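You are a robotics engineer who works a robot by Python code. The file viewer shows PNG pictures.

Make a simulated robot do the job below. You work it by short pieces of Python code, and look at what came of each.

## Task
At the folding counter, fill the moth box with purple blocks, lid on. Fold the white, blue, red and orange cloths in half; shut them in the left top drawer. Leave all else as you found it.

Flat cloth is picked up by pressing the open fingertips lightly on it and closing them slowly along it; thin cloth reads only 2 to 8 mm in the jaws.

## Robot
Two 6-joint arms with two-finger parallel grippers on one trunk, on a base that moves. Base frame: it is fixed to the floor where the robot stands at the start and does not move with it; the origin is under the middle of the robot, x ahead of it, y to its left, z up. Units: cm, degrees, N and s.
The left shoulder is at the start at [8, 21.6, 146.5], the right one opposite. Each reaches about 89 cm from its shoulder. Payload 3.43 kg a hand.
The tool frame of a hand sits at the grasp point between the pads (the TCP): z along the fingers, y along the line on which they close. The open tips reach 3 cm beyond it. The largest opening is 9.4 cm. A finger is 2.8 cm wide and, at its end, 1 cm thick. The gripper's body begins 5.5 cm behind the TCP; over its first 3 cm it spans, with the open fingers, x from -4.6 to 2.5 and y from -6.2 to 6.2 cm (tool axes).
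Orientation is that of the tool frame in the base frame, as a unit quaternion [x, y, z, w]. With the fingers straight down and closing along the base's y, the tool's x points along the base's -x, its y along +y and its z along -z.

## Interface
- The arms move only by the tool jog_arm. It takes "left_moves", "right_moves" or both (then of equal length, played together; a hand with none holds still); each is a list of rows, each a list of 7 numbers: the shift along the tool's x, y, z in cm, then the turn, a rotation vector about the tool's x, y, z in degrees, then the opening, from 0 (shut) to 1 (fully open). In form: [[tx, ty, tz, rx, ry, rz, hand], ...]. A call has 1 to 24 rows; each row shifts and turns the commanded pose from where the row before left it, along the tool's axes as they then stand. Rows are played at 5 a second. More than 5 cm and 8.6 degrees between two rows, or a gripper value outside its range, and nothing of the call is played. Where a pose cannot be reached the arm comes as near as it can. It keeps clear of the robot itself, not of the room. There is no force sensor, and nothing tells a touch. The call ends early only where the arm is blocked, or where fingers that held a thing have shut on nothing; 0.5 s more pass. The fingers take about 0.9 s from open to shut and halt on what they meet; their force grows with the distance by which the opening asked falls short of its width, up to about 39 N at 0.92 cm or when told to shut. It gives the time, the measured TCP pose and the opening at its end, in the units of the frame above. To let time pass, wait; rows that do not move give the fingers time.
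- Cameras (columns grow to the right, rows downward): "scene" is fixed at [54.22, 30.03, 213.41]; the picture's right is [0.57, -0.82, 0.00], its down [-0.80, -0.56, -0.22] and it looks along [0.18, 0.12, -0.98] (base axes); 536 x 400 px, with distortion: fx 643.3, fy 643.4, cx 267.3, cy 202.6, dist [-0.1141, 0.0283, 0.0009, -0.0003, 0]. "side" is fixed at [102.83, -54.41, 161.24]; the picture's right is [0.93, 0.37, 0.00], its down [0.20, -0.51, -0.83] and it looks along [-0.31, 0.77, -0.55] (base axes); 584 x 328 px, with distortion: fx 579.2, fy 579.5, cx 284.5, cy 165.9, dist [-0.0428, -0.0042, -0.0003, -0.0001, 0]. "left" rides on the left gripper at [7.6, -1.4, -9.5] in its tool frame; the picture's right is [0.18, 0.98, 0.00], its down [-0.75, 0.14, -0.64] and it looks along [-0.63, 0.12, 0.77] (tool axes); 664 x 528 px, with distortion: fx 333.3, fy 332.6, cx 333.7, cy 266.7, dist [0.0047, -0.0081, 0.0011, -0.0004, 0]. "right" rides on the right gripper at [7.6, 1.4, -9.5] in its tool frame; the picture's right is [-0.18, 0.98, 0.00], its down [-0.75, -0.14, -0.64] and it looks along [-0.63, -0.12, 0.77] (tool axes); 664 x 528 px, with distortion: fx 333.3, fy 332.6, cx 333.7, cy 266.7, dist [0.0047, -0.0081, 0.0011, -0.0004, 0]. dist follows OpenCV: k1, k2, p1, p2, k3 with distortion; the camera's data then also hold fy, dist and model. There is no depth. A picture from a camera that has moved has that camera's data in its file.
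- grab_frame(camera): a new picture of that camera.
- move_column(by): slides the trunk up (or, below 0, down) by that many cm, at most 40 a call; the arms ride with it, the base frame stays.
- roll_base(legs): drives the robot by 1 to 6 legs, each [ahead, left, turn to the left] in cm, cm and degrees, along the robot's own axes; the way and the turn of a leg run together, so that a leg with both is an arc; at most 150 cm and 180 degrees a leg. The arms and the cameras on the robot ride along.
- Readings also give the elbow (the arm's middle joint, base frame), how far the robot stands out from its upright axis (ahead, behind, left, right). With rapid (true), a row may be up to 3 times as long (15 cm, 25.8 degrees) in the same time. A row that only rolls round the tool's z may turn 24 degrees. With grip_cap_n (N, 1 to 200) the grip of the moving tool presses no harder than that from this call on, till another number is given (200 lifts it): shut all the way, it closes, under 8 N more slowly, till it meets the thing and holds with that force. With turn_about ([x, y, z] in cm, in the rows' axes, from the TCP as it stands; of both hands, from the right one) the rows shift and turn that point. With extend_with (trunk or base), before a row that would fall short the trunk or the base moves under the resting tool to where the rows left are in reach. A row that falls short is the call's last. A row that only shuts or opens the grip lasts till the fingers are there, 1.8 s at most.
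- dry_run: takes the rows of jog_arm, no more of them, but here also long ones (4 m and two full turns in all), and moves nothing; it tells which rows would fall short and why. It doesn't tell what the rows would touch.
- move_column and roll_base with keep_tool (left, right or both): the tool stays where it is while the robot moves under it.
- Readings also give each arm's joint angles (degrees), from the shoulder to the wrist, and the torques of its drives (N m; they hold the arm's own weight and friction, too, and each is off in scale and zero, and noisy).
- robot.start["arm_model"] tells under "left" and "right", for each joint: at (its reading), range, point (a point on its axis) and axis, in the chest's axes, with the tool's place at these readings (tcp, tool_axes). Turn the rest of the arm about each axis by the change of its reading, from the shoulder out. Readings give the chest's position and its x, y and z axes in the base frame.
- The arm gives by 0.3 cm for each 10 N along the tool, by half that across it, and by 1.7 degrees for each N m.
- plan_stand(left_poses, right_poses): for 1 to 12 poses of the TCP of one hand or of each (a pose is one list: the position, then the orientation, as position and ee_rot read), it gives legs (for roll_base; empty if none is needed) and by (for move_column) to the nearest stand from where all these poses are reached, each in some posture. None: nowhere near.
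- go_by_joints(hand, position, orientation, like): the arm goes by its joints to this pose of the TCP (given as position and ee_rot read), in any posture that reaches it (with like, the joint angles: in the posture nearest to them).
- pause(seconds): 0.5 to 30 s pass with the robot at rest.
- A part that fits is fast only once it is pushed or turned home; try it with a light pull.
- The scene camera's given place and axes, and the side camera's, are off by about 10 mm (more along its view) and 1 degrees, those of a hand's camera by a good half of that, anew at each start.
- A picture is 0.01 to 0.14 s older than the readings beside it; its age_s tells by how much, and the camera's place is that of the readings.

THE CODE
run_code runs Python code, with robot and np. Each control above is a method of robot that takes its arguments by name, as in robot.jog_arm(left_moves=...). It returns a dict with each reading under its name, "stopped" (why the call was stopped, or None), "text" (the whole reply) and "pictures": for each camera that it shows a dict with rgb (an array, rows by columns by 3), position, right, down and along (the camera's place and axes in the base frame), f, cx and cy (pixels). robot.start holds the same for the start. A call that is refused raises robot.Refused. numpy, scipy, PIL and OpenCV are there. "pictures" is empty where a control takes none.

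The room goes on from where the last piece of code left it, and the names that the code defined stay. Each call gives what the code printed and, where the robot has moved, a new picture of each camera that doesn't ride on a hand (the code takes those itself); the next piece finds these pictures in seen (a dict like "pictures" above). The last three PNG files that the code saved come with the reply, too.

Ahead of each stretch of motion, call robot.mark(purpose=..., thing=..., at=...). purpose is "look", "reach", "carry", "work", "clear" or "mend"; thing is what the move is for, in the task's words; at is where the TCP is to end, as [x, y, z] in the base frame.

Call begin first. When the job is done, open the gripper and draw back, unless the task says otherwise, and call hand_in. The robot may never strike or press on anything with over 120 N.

Request:
begin()

```text
The code runs in /workdir/runs/start0.
clock: 0.0
left_position: [33.17, 45.71, 97.6]
left_ee_rot: [0.0, 1.0, -0.001, 0.0]
left_grip_width: 9.4
left_joint angles: [43.9, 0.3, 0.0, 110.6, 0.1, -110.9, -43.8]
left_joint torques: [0.78, 11.26, -0.18, 8.72, -0.07, 0.03, 0.08]
left_elbow: [10.8, 24.3, 110.3]
right_position: [52.91, 5.06, 106.97]
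right_ee_rot: [0.0, 1.0, 0.0, 0.0]
right_grip_width: 9.4
right_joint angles: [-30.7, 31.0, 0.0, 84.1, 0.0, -115.1, 30.6]
right_joint torques: [-0.07, 23.93, -0.3, 8.5, -0.1, 0.06, -0.05]
right_elbow: [26.8, -10.4, 117.4]
trunk travel left (down, up): [-79.6, 4.4]
robot x, y, heading: [0.12, -0.18, -0.0]
stands out: [58.0, 33.0, 52.0, 31.0]
chest position: [0.03, 0.02, 146.48]
chest axes: [[1.0, 0.0, -0.0002], [0.0, 1.0, -0.0001], [0.0002, 0.0001, 1.0]]
at 0 s; pictures: scene, side
```

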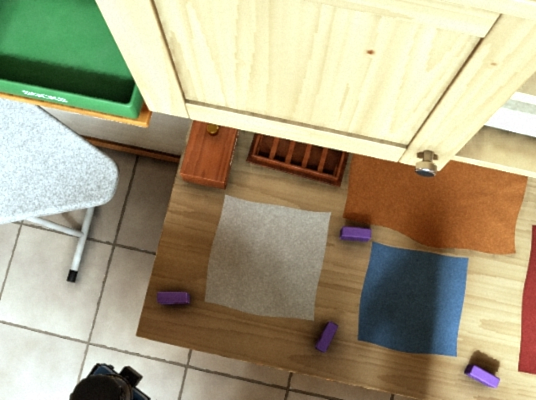

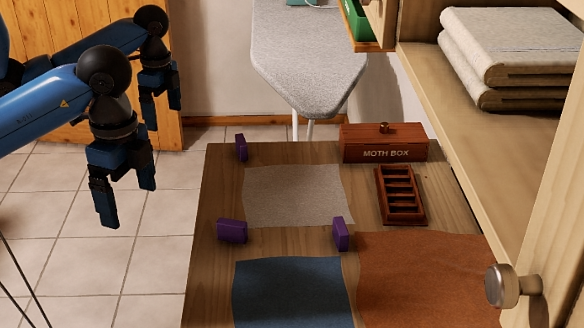

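```python
import numpy as np, cv2, json
from PIL import Image
print(robot.start.keys())
for k,v in robot.start.items():
    if k not in ('pictures',): print(k, v)
for k,v in robot.start['pictures'].items():
    print(k, {a:b for a,b in v.items() if a!='rgb'})
P={}
for c in ['scene','side','left','right']:
    r=robot.grab_frame(camera=c)
    P[c]=r['pictures'][c]
    print(c,{a:b for a,b in P[c].items() if a!='rgb'})
Image.fromarray(P['left']['rgb']).save('l.png')
Image.fromarray(P['right']['rgb']).save('r.png')
Image.fromarray(P['scene']['rgb']).resize((1608,1200),Image.LANCZOS).save('s.png')
```

```text
dict_keys(['stopped', 'text', 'clock', 'left_position', 'left_ee_rot', 'left_grip_width', 'left_joint angles', 'left_joint torques', 'left_elbow', 'right_position', 'right_ee_rot', 'right_grip_width', 'right_joint angles', 'right_joint torques', 'right_elbow', 'trunk travel left (down, up)', 'robot x, y, heading', 'stands out', 'chest position', 'chest axes', 'pictures', 'arm_model'])
stopped None
text clock: 0.0
left_position: [33.17, 45.71, 97.6]
left_ee_rot: [0.0, 1.0, -0.001, 0.0]
left_grip_width: 9.4
left_joint angles: [43.9, 0.3, 0.0, 110.6, 0.1, -110.9, -43.8]
left_joint torques: [0.78, 11.26, -0.18, 8.72, -0.07, 0.03, 0.08]
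left_elbow: [10.8, 24.3, 110.3]
right_position: [52.91, 5.06, 106.97]
right_ee_rot: [0.0, 1.0, 0.0, 0.0]
right_grip_width: 9.4
right_joint angles: [-30.7, 31.0, 0.0, 84.1, 0.0, -115.1, 30.6]
right_joint torques: [-0.07, 23.93, -0.3, 8.5, -0.1, 0.06, -0.05]
right_elbow: [26.8, -10.4, 117.4]
trunk travel left (down, up): [-79.6, 4.4]
robot x, y, heading: [0.12, -0.18, -0.0]
stands out: [58.0, 33.0, 52.0, 31.0]
chest position: [0.03, 0.02, 146.48]
chest axes: [[1.0, 0.0, -0.0002], [0.0, 1.0, -0.0001], [0.0002, 0.0001, 1.0]]
clock 0.0
left_position [33.17, 45.71, 97.6]
left_ee_rot [0.0, 1.0, -0.001, 0.0]
left_grip_width 9.4
left_joint angles [43.9, 0.3, 0.0, 110.6, 0.1, -110.9, -43.8]
left_joint torques [0.78, 11.26, -0.18, 8.72, -0.07, 0.03, 0.08]
left_elbow [10.8, 24.3, 110.3]
right_position [52.91, 5.06, 106.97]
right_ee_rot [0.0, 1.0, 0.0, 0.0]
right_grip_width 9.4
right_joint angles [-30.7, 31.0, 0.0, 84.1, 0.0, -115.1, 30.6]
right_joint torques [-0.07, 23.93, -0.3, 8.5, -0.1, 0.06, -0.05]
right_elbow [26.8, -10.4, 117.4]
trunk travel left (down, up) [-79.6, 4.4]
robot x, y, heading [0.12, -0.18, -0.0]
stands out [58.0, 33.0, 52.0, 31.0]
chest position [0.03, 0.02, 146.48]
chest axes [[1.0, 0.0, -0.0002], [0.0, 1.0, -0.0001], [0.0002, 0.0001, 1.0]]
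arm_model {'left': {'at': [43.85, 0.29, 0.0, 110.58, 0.07, -110.9, -43.79], 'range': [[-107.0, 107.0], [-66.0, 124.0], [0.0, 0.0], [2.0, 147.0], [-164.0, 164.0], [-115.0, 115.0], [-172.0, 172.0]], 'point': [[7.97, 21.55, 10.21], [7.97, 21.55, 0.02], [8.01, 21.59, -10.85], [10.78, 24.24, -36.2], [18.58, 31.73, -36.04], [33.12, 45.71, -28.34], [33.13, 45.7, -35.34]], 'axis': [[-0.0002, -0.0001, 1.0], [0.6928, -0.7211, 0.0001], [0.0, 0.0, 0.0], [0.6928, -0.7211, 0.0001], [-0.6737, -0.6474, -0.3564], [0.6925, -0.7214, 0.0011], [-0.0005, 0.0011, 1.0]], 'slides': [False, False, False, False, False, False, False], 'tcp': [33.13, 45.69, -48.84], 'tool_axes': [[-1.0, -0.0008, -0.0005], [-0.0008, 1.0, -0.0011], [0.0005, -0.0011, -1.0]]}, 'right': {'at': [-30.66, 31.03, 0.0, 84.13, -0.02, -115.12, 30.64], 'range': [[-107.0, 107.0], [-66.0, 124.0], [0.0, 0.0], [2.0, 147.0], [-164.0, 164.0], [-115.0, 115.0], [-172.0, 172.0]], 'point': [[7.97, -21.58, 10.21], [7.97, -21.58, 0.02], [12.79, -18.72, -9.3], [26.77, -10.43, -29.13], [36.04, -4.94, -28.15], [52.85, 5.03, -18.97], [52.86, 5.03, -25.97]], 'axis': [[0.0002, 0.0001, -1.0], [0.51, -0.8602, 0.0], [0.0, 0.0, 0.0], [0.51, -0.8602, 0.0], [0.7785, 0.4616, 0.4253], [0.5098, -0.8603, 0.0004], [0.001, 0.0002, -1.0]], 'slides': [False, False, False, False, False, False, False], 'tcp': [52.87, 5.03, -39.47], 'tool_axes': [[-1.0, -0.0003, -0.001], [-0.0003, 1.0, 0.0002], [0.001, 0.0002, -1.0]]}}
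scene {'position': array([ 54.22,  30.03, 213.41]), 'right': array([ 0.574 , -0.8189,  0.    ]), 'down': array([-0.7996, -0.5605, -0.2158]), 'along': array([ 0.1767,  0.1239, -0.9764]), 'f': 643.3, 'cx': 267.3, 'cy': 202.6, 'fy': 643.4, 'dist': array([-0.1141,  0.0283,  0.0009, -0.0003,  0.    ]), 'model': 'radial', 'age_s': 0.077}
right {'position': array([ 45.25,   6.47, 116.52]), 'right': array([1.835e-01, 9.831e-01, 7.000e-04]), 'down': array([ 0.753 , -0.1411,  0.6428]), 'along': array([ 0.632 , -0.1174, -0.766 ]), 'f': 333.3, 'cx': 333.7, 'cy': 266.7, 'fy': 332.6, 'dist': array([ 0.0047, -0.0081,  0.0011, -0.0004,  0.    ]), 'model': 'radial', 'age_s': 0.033}
left {'position': array([ 25.53,  44.18, 107.04]), 'right': array([-1.852e-01,  9.827e-01, -7.000e-04]), 'down': array([0.7532, 0.1424, 0.6423]), 'along': array([ 0.6313,  0.1183, -0.7664]), 'f': 333.3, 'cx': 333.7, 'cy': 266.7, 'fy': 332.6, 'dist': array([ 0.0047, -0.0081,  0.0011, -0.0004,  0.    ]), 'model': 'radial', 'age_s': 0.04}
side {'position': array([102.83, -54.41, 161.24]), 'right': array([0.9294, 0.3692, 0.    ]), 'down': array([ 0.2043, -0.5144, -0.8329]), 'along': array([-0.3075,  0.774 , -0.5535]), 'f': 579.2, 'cx': 284.5, 'cy': 165.9, 'fy': 579.5, 'dist': array([-0.0428, -0.0042, -0.0003, -0.0001,  0.    ]), 'model': 'radial', 'age_s': 0.066}
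scene {'position': array([ 54.22,  30.03, 213.41]), 'right': array([ 0.574 , -0.8189,  0.    ]), 'down': array([-0.7996, -0.5605, -0.2158]), 'along': array([ 0.1767,  0.1239, -0.9764]), 'f': 643.3, 'cx': 267.3, 'cy': 202.6, 'fy': 643.4, 'dist': array([-0.1141,  0.0283,  0.0009, -0.0003,  0.    ]), 'model': 'radial', 'age_s': 0.077}
side {'position': array([102.83, -54.41, 161.24]), 'right': array([0.9294, 0.3692, 0.    ]), 'down': array([ 0.2043, -0.5144, -0.8329]), 'along': array([-0.3075,  0.774 , -0.5535]), 'f': 579.2, 'cx': 284.5, 'cy': 165.9, 'fy': 579.5, 'dist': array([-0.0428, -0.0042, -0.0003, -0.0001,  0.    ]), 'model': 'radial', 'age_s': 0.066}
left {'position': array([ 25.53,  44.18, 107.04]), 'right': array([-1.852e-01,  9.827e-01, -7.000e-04]), 'down': array([0.7532, 0.1424, 0.6423]), 'along': array([ 0.6313,  0.1183, -0.7664]), 'f': 333.3, 'cx': 333.7, 'cy': 266.7, 'fy': 332.6, 'dist': array([ 0.0047, -0.0081,  0.0011, -0.0004,  0.    ]), 'model': 'radial', 'age_s': 0.04}
right {'position': array([ 45.25,   6.47, 116.52]), 'right': array([1.835e-01, 9.831e-01, 7.000e-04]), 'down': array([ 0.753 , -0.1411,  0.6428]), 'along': array([ 0.632 , -0.1174, -0.766 ]), 'f': 333.3, 'cx': 333.7, 'cy': 266.7, 'fy': 332.6, 'dist': array([ 0.0047, -0.0081,  0.0011, -0.0004,  0.    ]), 'model': 'radial', 'age_s': 0.033}
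at 0 s; pictures: l.png, r.png, s.png
```

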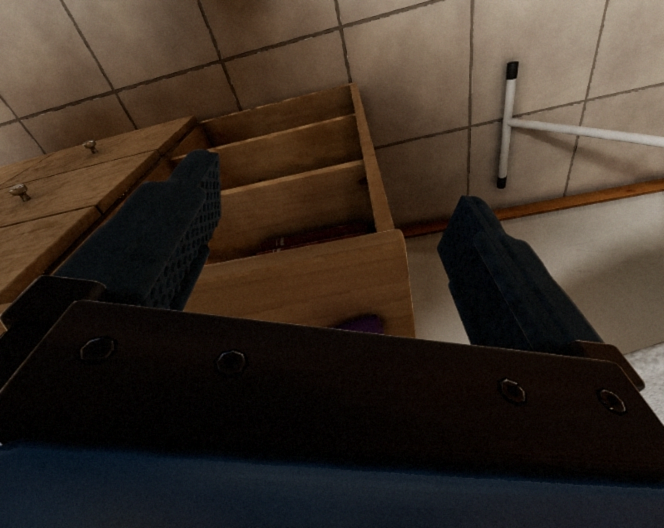

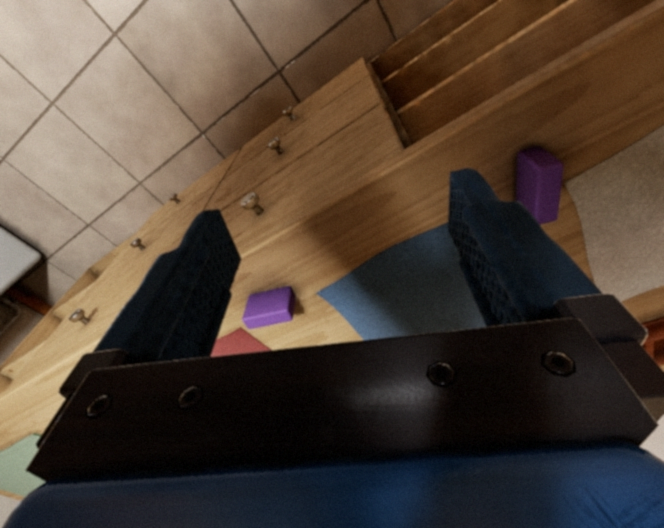

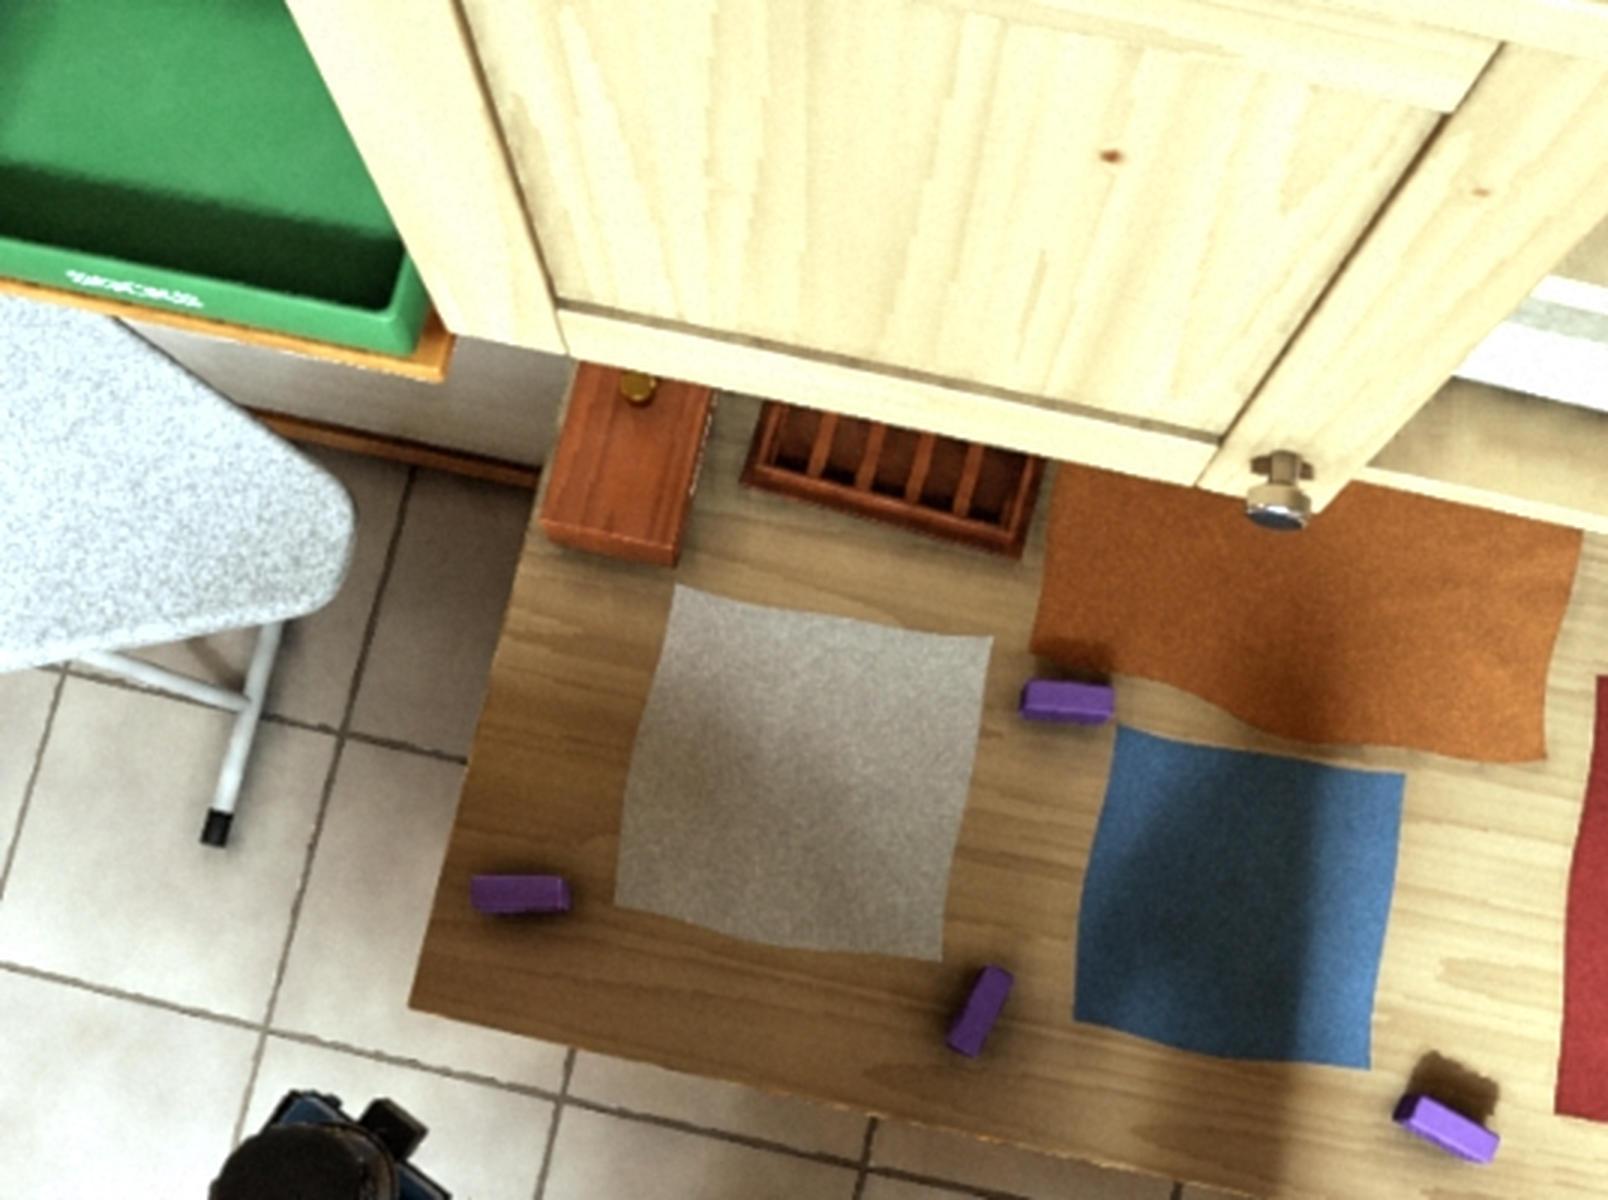

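```python
from scipy.spatial.transform import Rotation as Rot
from scipy.optimize import least_squares
def K_of(p): return np.array([[p['f'],0,p['cx']],[0,p.get('fy',p['f']),p['cy']],[0,0,1.]])
def Rc(p):
    M=np.array([p['right'],p['down'],p['along']],float)
    U,S,Vt=np.linalg.svd(M); return U@Vt
def ray(p,u,v):
    n=cv2.undistortPointsIter(np.array([[[u,v]]],float),K_of(p),np.array(p['dist'],float),None,None,(cv2.TERM_CRITERIA_COUNT|cv2.TERM_CRITERIA_EPS,50,1e-9))[0,0]
    d=Rc(p).T@np.array([n[0],n[1],1.]); return np.array(p['position'],float), d/np.linalg.norm(d)
def onz(p,u,v,z):
    o,d=ray(p,u,v); return o+d*(z-o[2])/d[2]
def proj(p,X):
    X=np.atleast_2d(np.array(X,float)); R=Rc(p)
    Xc=(X-np.array(p['position']))@R.T
    uv,_=cv2.projectPoints(Xc,np.zeros(3),np.zeros(3),K_of(p),np.array(p['dist'],float))
    return uv[:,0,:]
def tri(obs):
    A=np.zeros((3,3));b=np.zeros(3);rs=[]
    for p,u,v in obs:
        o,d=ray(p,u,v);M=np.eye(3)-np.outer(d,d);A+=M;b+=M@o;rs.append((o,M))
    X=np.linalg.solve(A,b)
    return X,[round(float(np.linalg.norm(M@(X-o))),2) for o,M in rs]
def crop(p,x0,y0,x1,y1,s,name,gam=1.0,grid=None):
    im=p['rgb'] if isinstance(p,dict) else p
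    im=im[y0:y1,x0:x1]
    if gam!=1: im=(255*(im/255.)**gam).astype(np.uint8)
    im=cv2.resize(im,None,fx=s,fy=s,interpolation=cv2.INTER_CUBIC)
    if grid:
        for x in range((x0//grid+1)*grid,x1,grid):
            X=int((x-x0+.5)*s); cv2.line(im,(X,0),(X,12),(255,255,0),1); cv2.putText(im,str(x),(X+2,24),0,.45,(255,255,0),1)
        for y in range((y0//grid+1)*grid,y1,grid):
            Y=int((y-y0+.5)*s); cv2.line(im,(0,Y),(12,Y),(255,255,0),1); cv2.putText(im,str(y),(14,Y+4),0,.45,(255,255,0),1)
    Image.fromarray(im).save(name)
np.set_printoptions(precision=2,suppress=True)
P0=P
crop(P['side'],0,0,584,328,3,'a.png',0.8,50)
crop(P['side'],320,100,460,240,9,'b.png',0.7,10)
crop(P['scene'],170,110,360,200,8,'c.png',0.8,10)
```

```text
at 0 s; pictures: a.png, b.png, c.png
```

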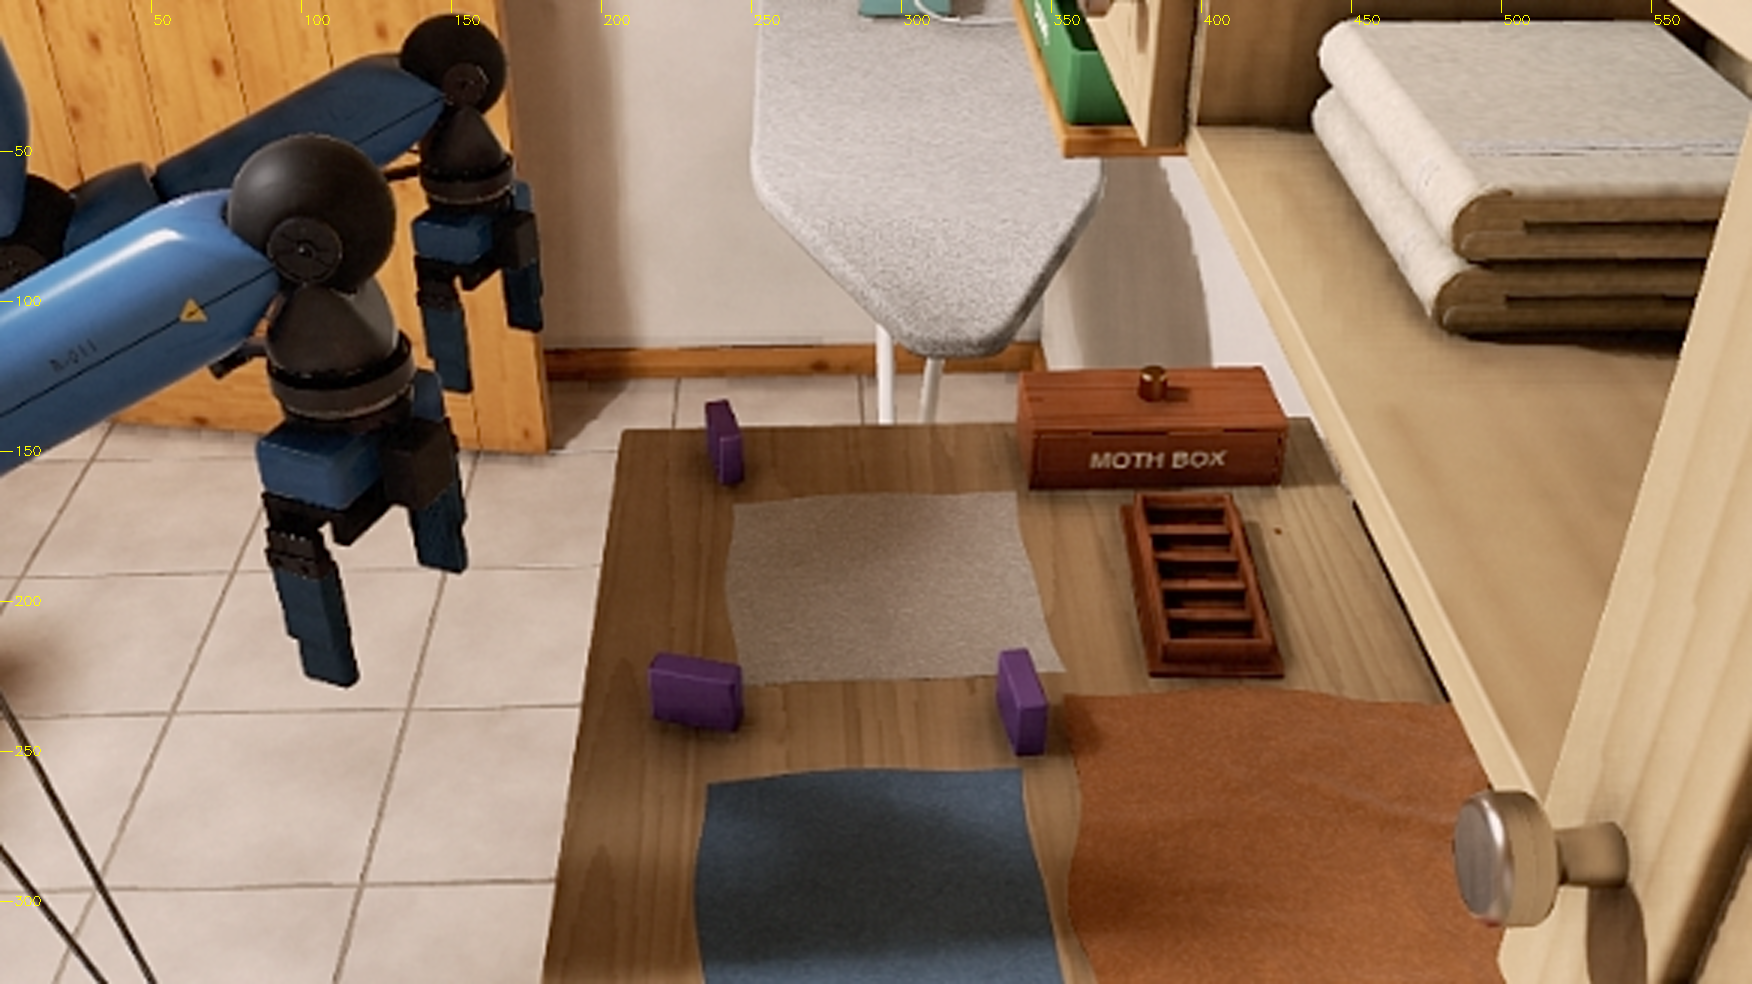

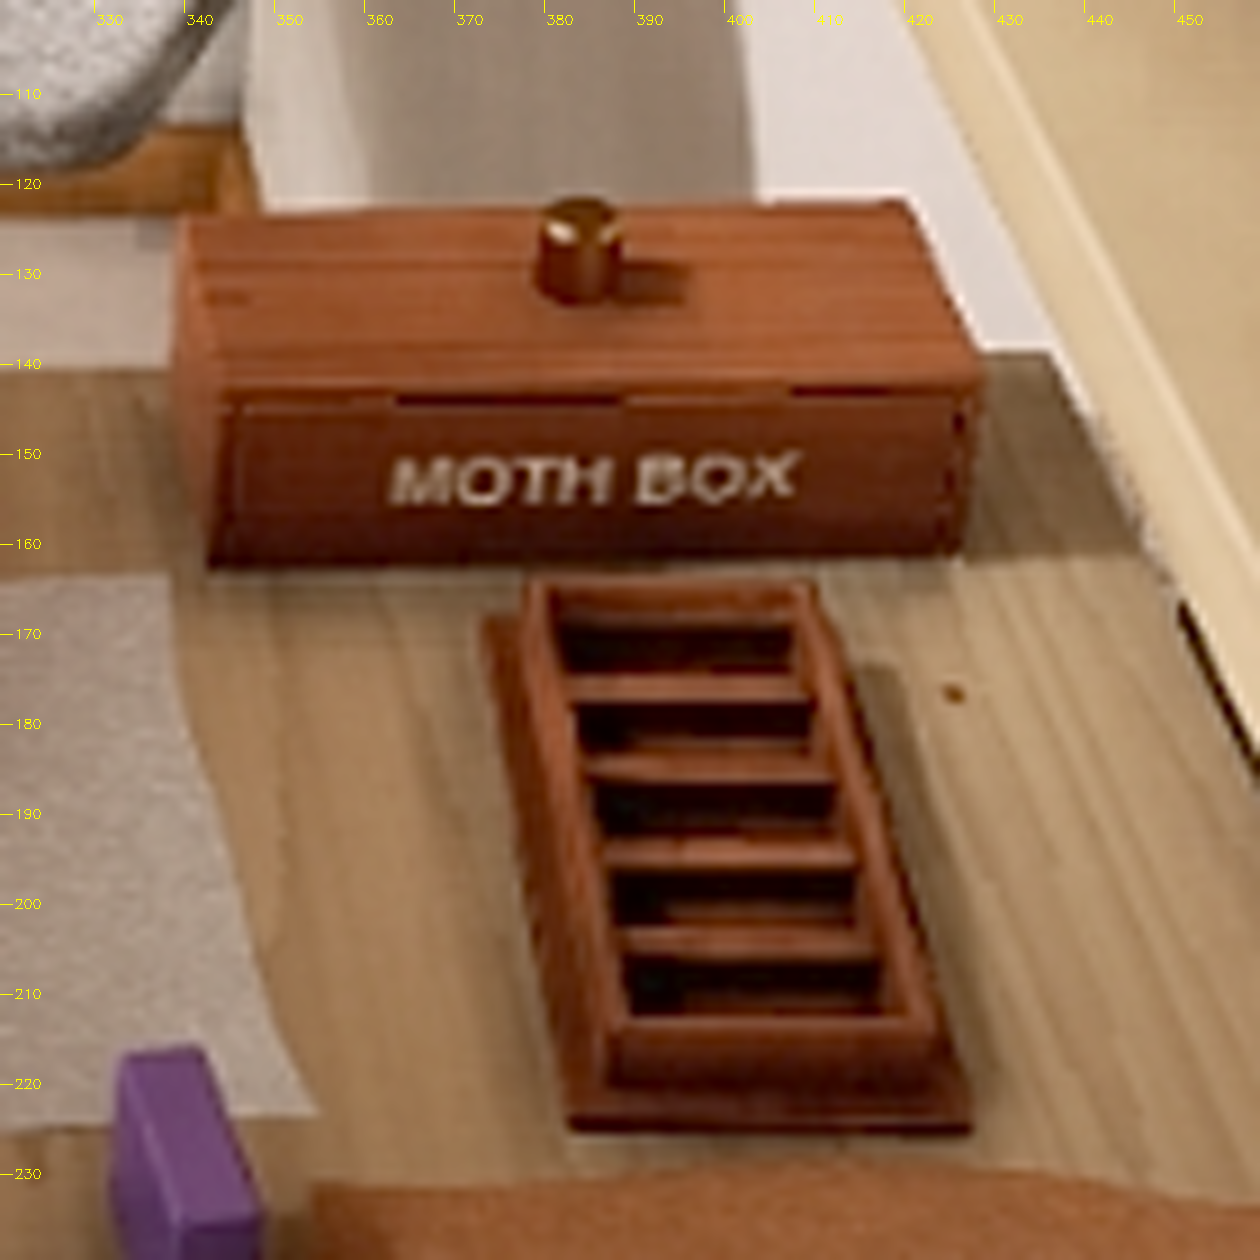

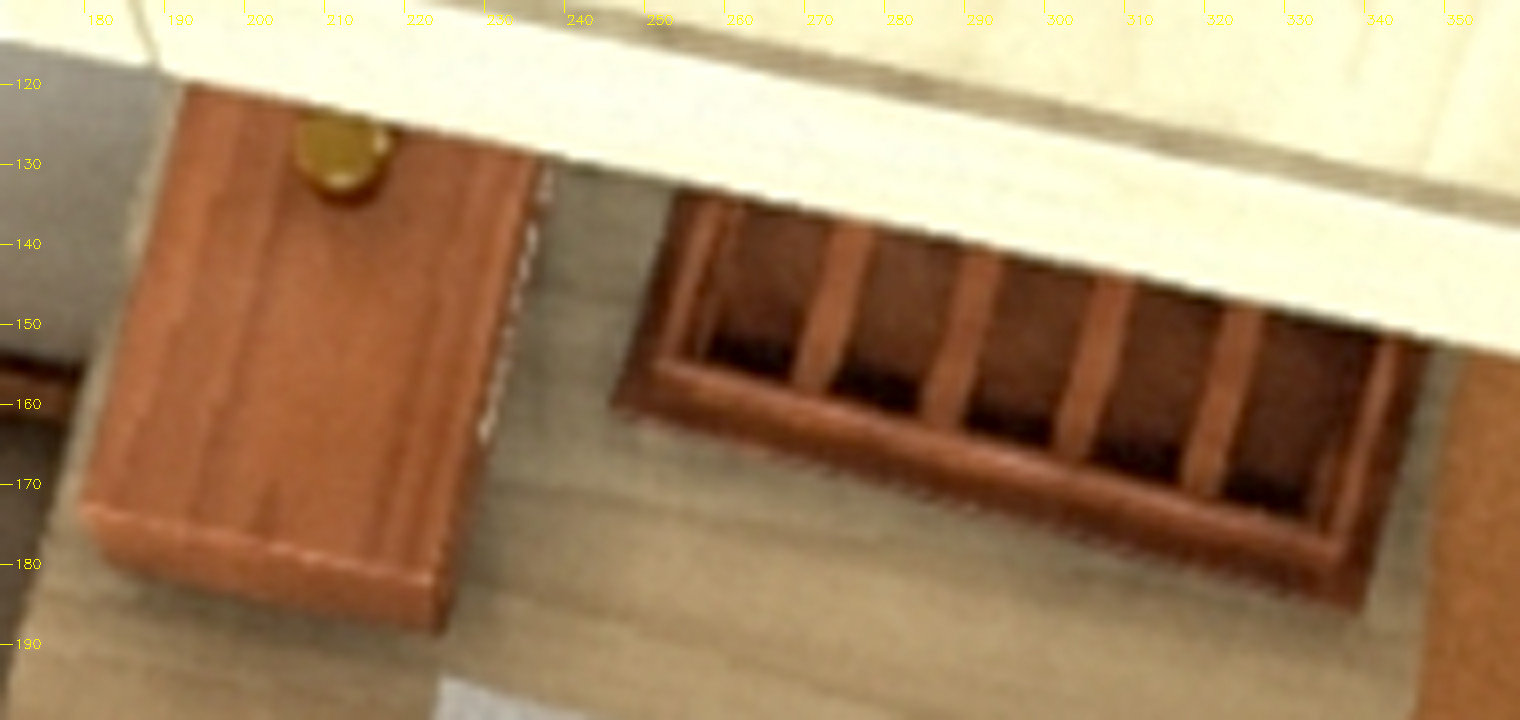

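```python
sc,sd=P0['scene'],P0['side']
pairs={'wBL':((225.2,194.6),(338,163.3)),'wBR':((330.8,211.8),(354.5,222.7)),'wFL':((205,301),(244.3,167.8)),
'bBL':((372.3,241.3),(340.3,255.8)),'bFL':((357.8,339.3),(235.3,261.3)),'corner':((136,335),(207,143)),'oFL':((343.3,217),(354.5,231)),
'boxFL':((246,160),(373,168)),'boxFR':((339.5,185.5),(382.5,224)),'knob':((212,127.5),(384,124.5)),'lidtopFL':((180,173),(340.5,123.5)),'lidtopFR':((224,182),(344,142.5)),
'rimFL':((251.5,154.5),(378,164.5)),'rimFR':((337,179),(387.5,213))}
T={}
for k,(a,b) in pairs.items():
    X,e=tri([(sc,*a),(sd,*b)]);T[k]=X;print(k,X,e)
crop(P0['right']['rgb'][::-1,::-1].copy(),0,0,664,528,2,'a.png',0.7)
crop(P0['left']['rgb'][::-1,::-1].copy(),0,0,664,528,2,'b.png',0.6)
```

```text
wBL [73.29 53.73 87.95] [0.15, 0.15]
wBR [82.64 34.49 87.76] [0.06, 0.06]
wFL [53.83 44.57 87.59] [0.2, 0.2]
bBL [82.64 24.45 87.39] [0.09, 0.09]
bFL [64.96 16.19 87.1 ] [0.0, 0.0]
corner [40.63 51.6  87.29] [0.36, 0.36]
oFL [83.28 31.89 87.81] [0.04, 0.04]
boxFL [81.42 54.42 88.26] [0.21, 0.21]
boxFR [88.04 36.03 87.9 ] [0.13, 0.13]
knob [81.4  62.19 95.48] [0.21, 0.21]
lidtopFL [70.92 62.39 93.42] [0.14, 0.14]
lidtopFR [74.28 54.32 93.46] [0.2, 0.2]
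rimFL [82.6  53.86 89.85] [0.24, 0.24]
rimFR [88.44 37.12 89.96] [0.01, 0.01]
at 0 s; pictures: a.png, b.png
```

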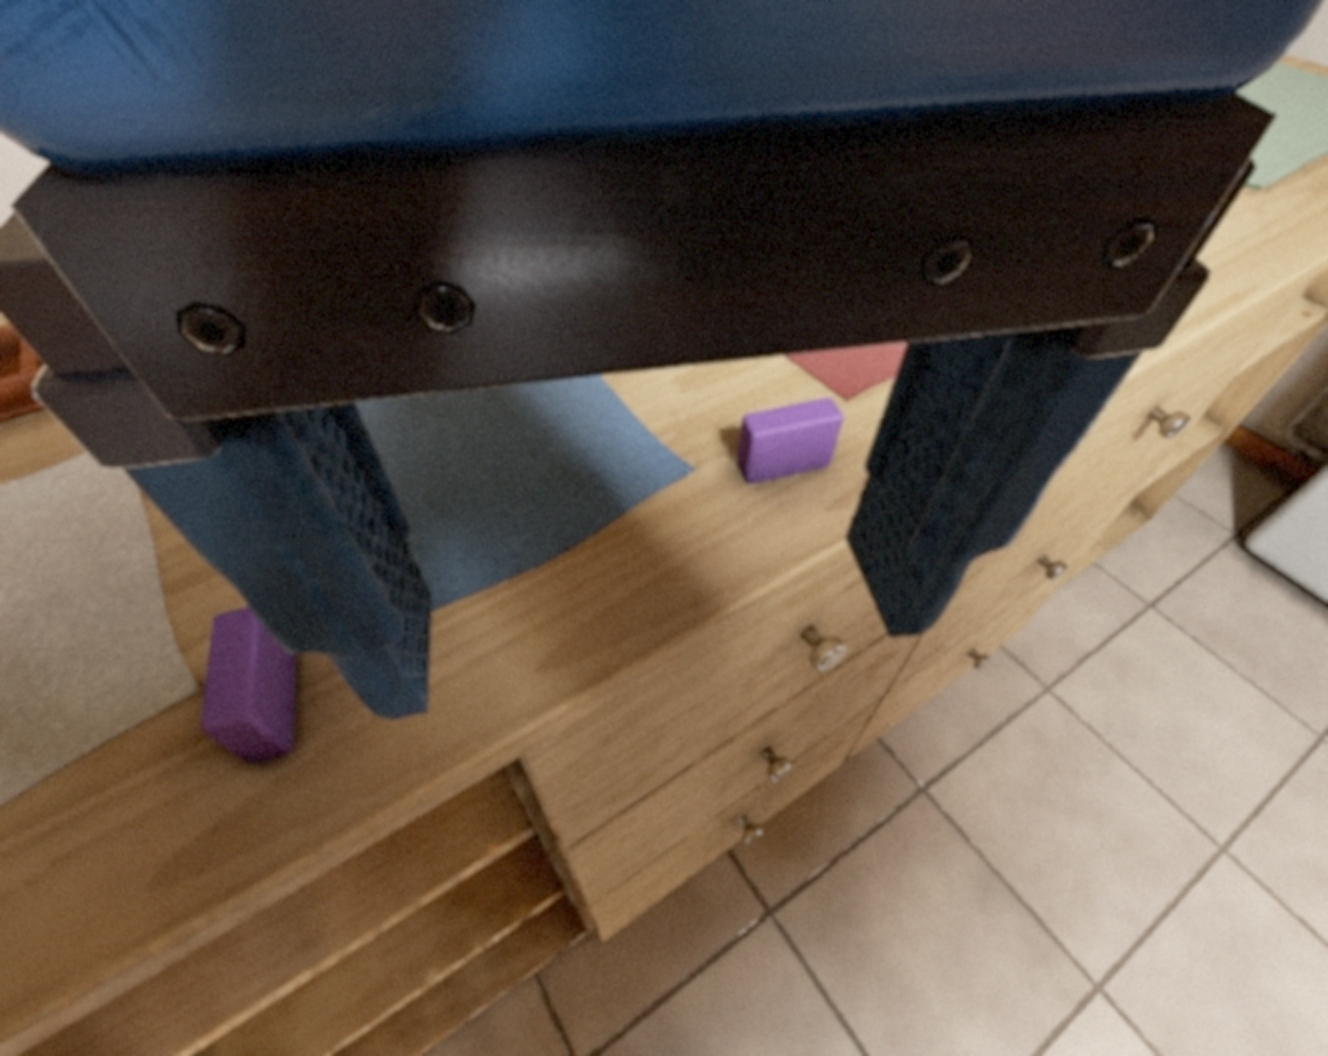

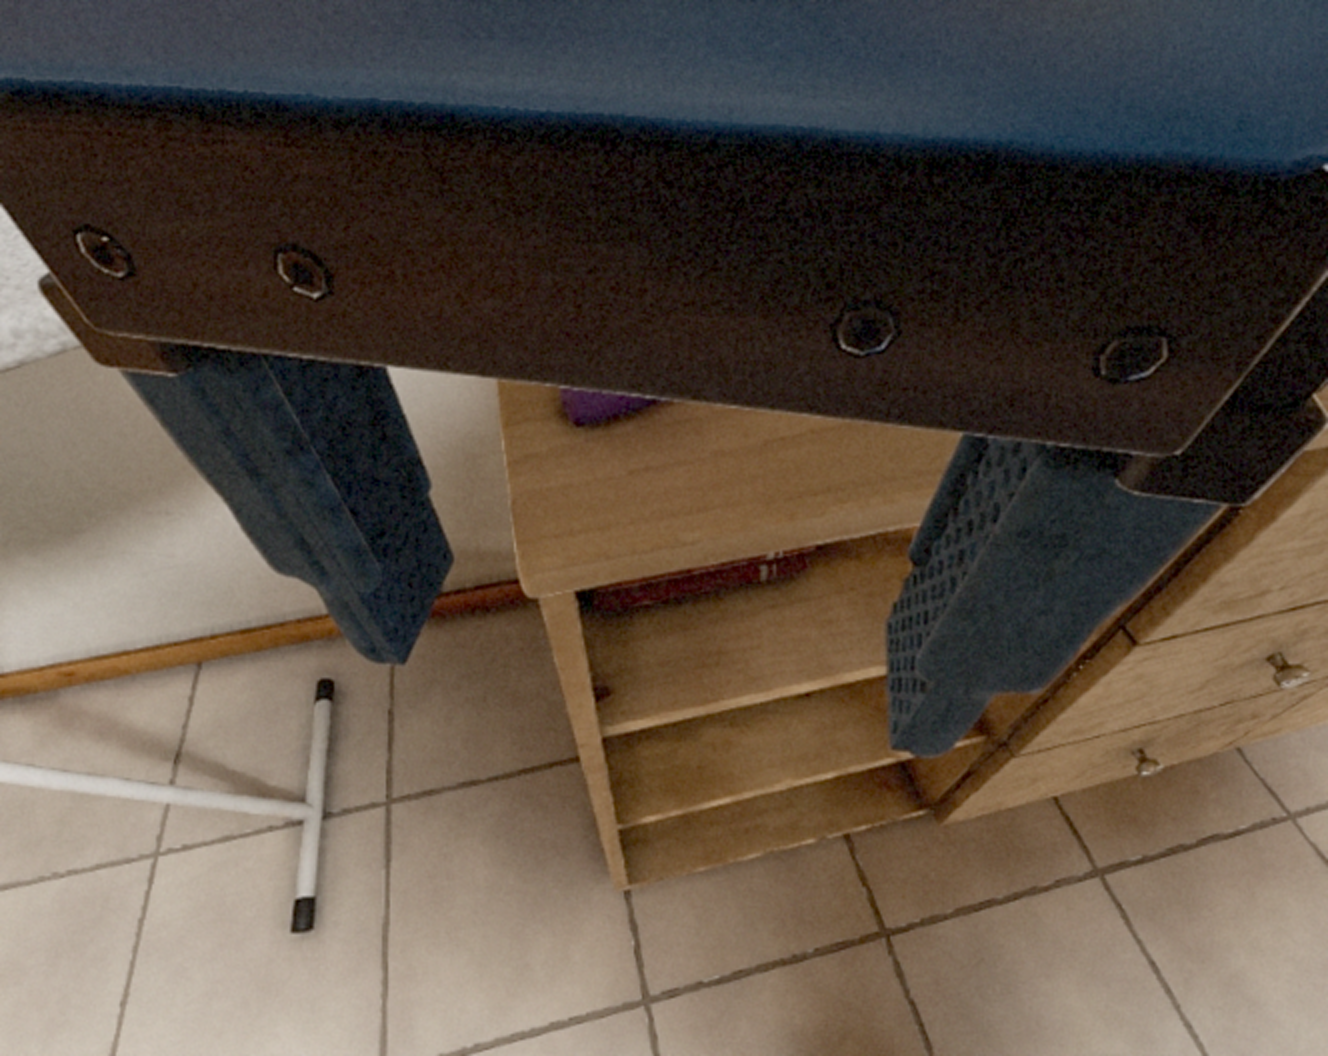

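```python
ZT=87.5
a=onz(sc,136,335,ZT);b=onz(sc,391,393.5,ZT);print(a,b,np.degrees(np.arctan2(*(a-b)[[1,0]]))-90)
a=onz(sd,207,143,ZT);b=onz(sd,180.5,327,ZT);print(a,b,np.degrees(np.arctan2(*(a-b)[[1,0]]))-90)
rt,lt=P0['right'],P0['left']
for n,o in {'bFR':[(sc,456.5,356),(rt,317.5,293.5)],'rFL':[(sc,518.5,371),(rt,239,328.5)],'wFR':[(sc,313.5,320),(rt,565,181)],'corner':[(sc,136,335),(sd,207,143),(lt,403,231)]}.items():
    print(n,*tri(o))
TH=np.radians(21.5)
def Rz(t): return np.array([[np.cos(t),-np.sin(t),0],[np.sin(t),np.cos(t),0],[0,0,1]])
def C2B(X): return np.array(X,float)@Rz(TH).T
def B2C(X): return np.array(X,float)@Rz(TH)
def ortho(p,xr,yr,z,s=8,grid=10,gam=1):
    xs=np.arange(xr[1],xr[0],-1/s)-.5/s; ys=np.arange(yr[1],yr[0],-1/s)-.5/s
    Xg,Yg=np.meshgrid(xs,ys,indexing='ij')
    W=C2B(np.stack([Xg.ravel(),Yg.ravel(),np.full(Xg.size,z)],1))
    Xc=(W-np.array(p['position']))@Rc(p).T
    x=Xc[:,0]/Xc[:,2];y=Xc[:,1]/Xc[:,2];k1,k2,p1,p2,k3=p['dist'];r2=x*x+y*y
    f=1+k1*r2+k2*r2**2
    u=p['f']*(x*f+2*p1*x*y+p2*(r2+2*x*x))+p['cx'];v=p['fy']*(y*f+p1*(r2+2*y*y)+2*p2*x*y)+p['cy']
    bad=(Xc[:,2]<0.1)|(r2>2.2);u[bad]=-10
    im=cv2.remap(p['rgb'],u.reshape(Xg.shape).astype('f4'),v.reshape(Xg.shape).astype('f4'),cv2.INTER_CUBIC)
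    if gam!=1: im=(255*(im/255.)**gam).astype(np.uint8)
    if grid:
        ov=im.copy()
        for X in np.arange(np.ceil(xr[0]/grid)*grid,xr[1],grid):
            r=int(round((xr[1]-X)*s));cv2.line(ov,(0,r),(im.shape[1],r),(0,255,255),1)
        for Y in np.arange(np.ceil(yr[0]/grid)*grid,yr[1],grid):
            c=int(round((yr[1]-Y)*s));cv2.line(ov,(c,0),(c,im.shape[0]),(0,255,255),1)
        im=cv2.addWeighted(ov,.35,im,.65,0)
        for X in np.arange(np.ceil(xr[0]/grid)*grid,xr[1],grid):
            r=int(round((xr[1]-X)*s));cv2.putText(im,'%g'%X,(2,r-2),0,.45,(255,255,0),1)
        for Y in np.arange(np.ceil(yr[0]/grid)*grid,yr[1],grid):
            c=int(round((yr[1]-Y)*s));cv2.putText(im,'%g'%Y,(c+2,12),0,.45,(255,255,0),1)
    return im
def sv(im,n): Image.fromarray(im).save(n)
sv(ortho(sc,(45,125),(-70,50),ZT,12),'a.png')
sv(ortho(sd,(45,125),(-70,50),ZT,12,gam=.8),'b.png')
sv(ortho(rt,(40,125),(-130,30),ZT,9,gam=.8),'c.png')
```

```text
[40.97 51.75 87.5 ] [60.05  5.32 87.5 ] 22.337646243816437
[40.5  51.11 87.5 ] [63.62 -1.54 87.5 ] 23.703766983857662
bFR [73.14 -1.05 87.46] [0.33, 0.33]
rFL [ 77.72 -12.89  87.32] [0.27, 0.27]
wFR [63.07 25.37 87.22] [0.06, 0.06]
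corner [39.75 52.34 85.69] [1.05, 0.81, 0.98]
at 0 s; pictures: a.png, b.png, c.png
```

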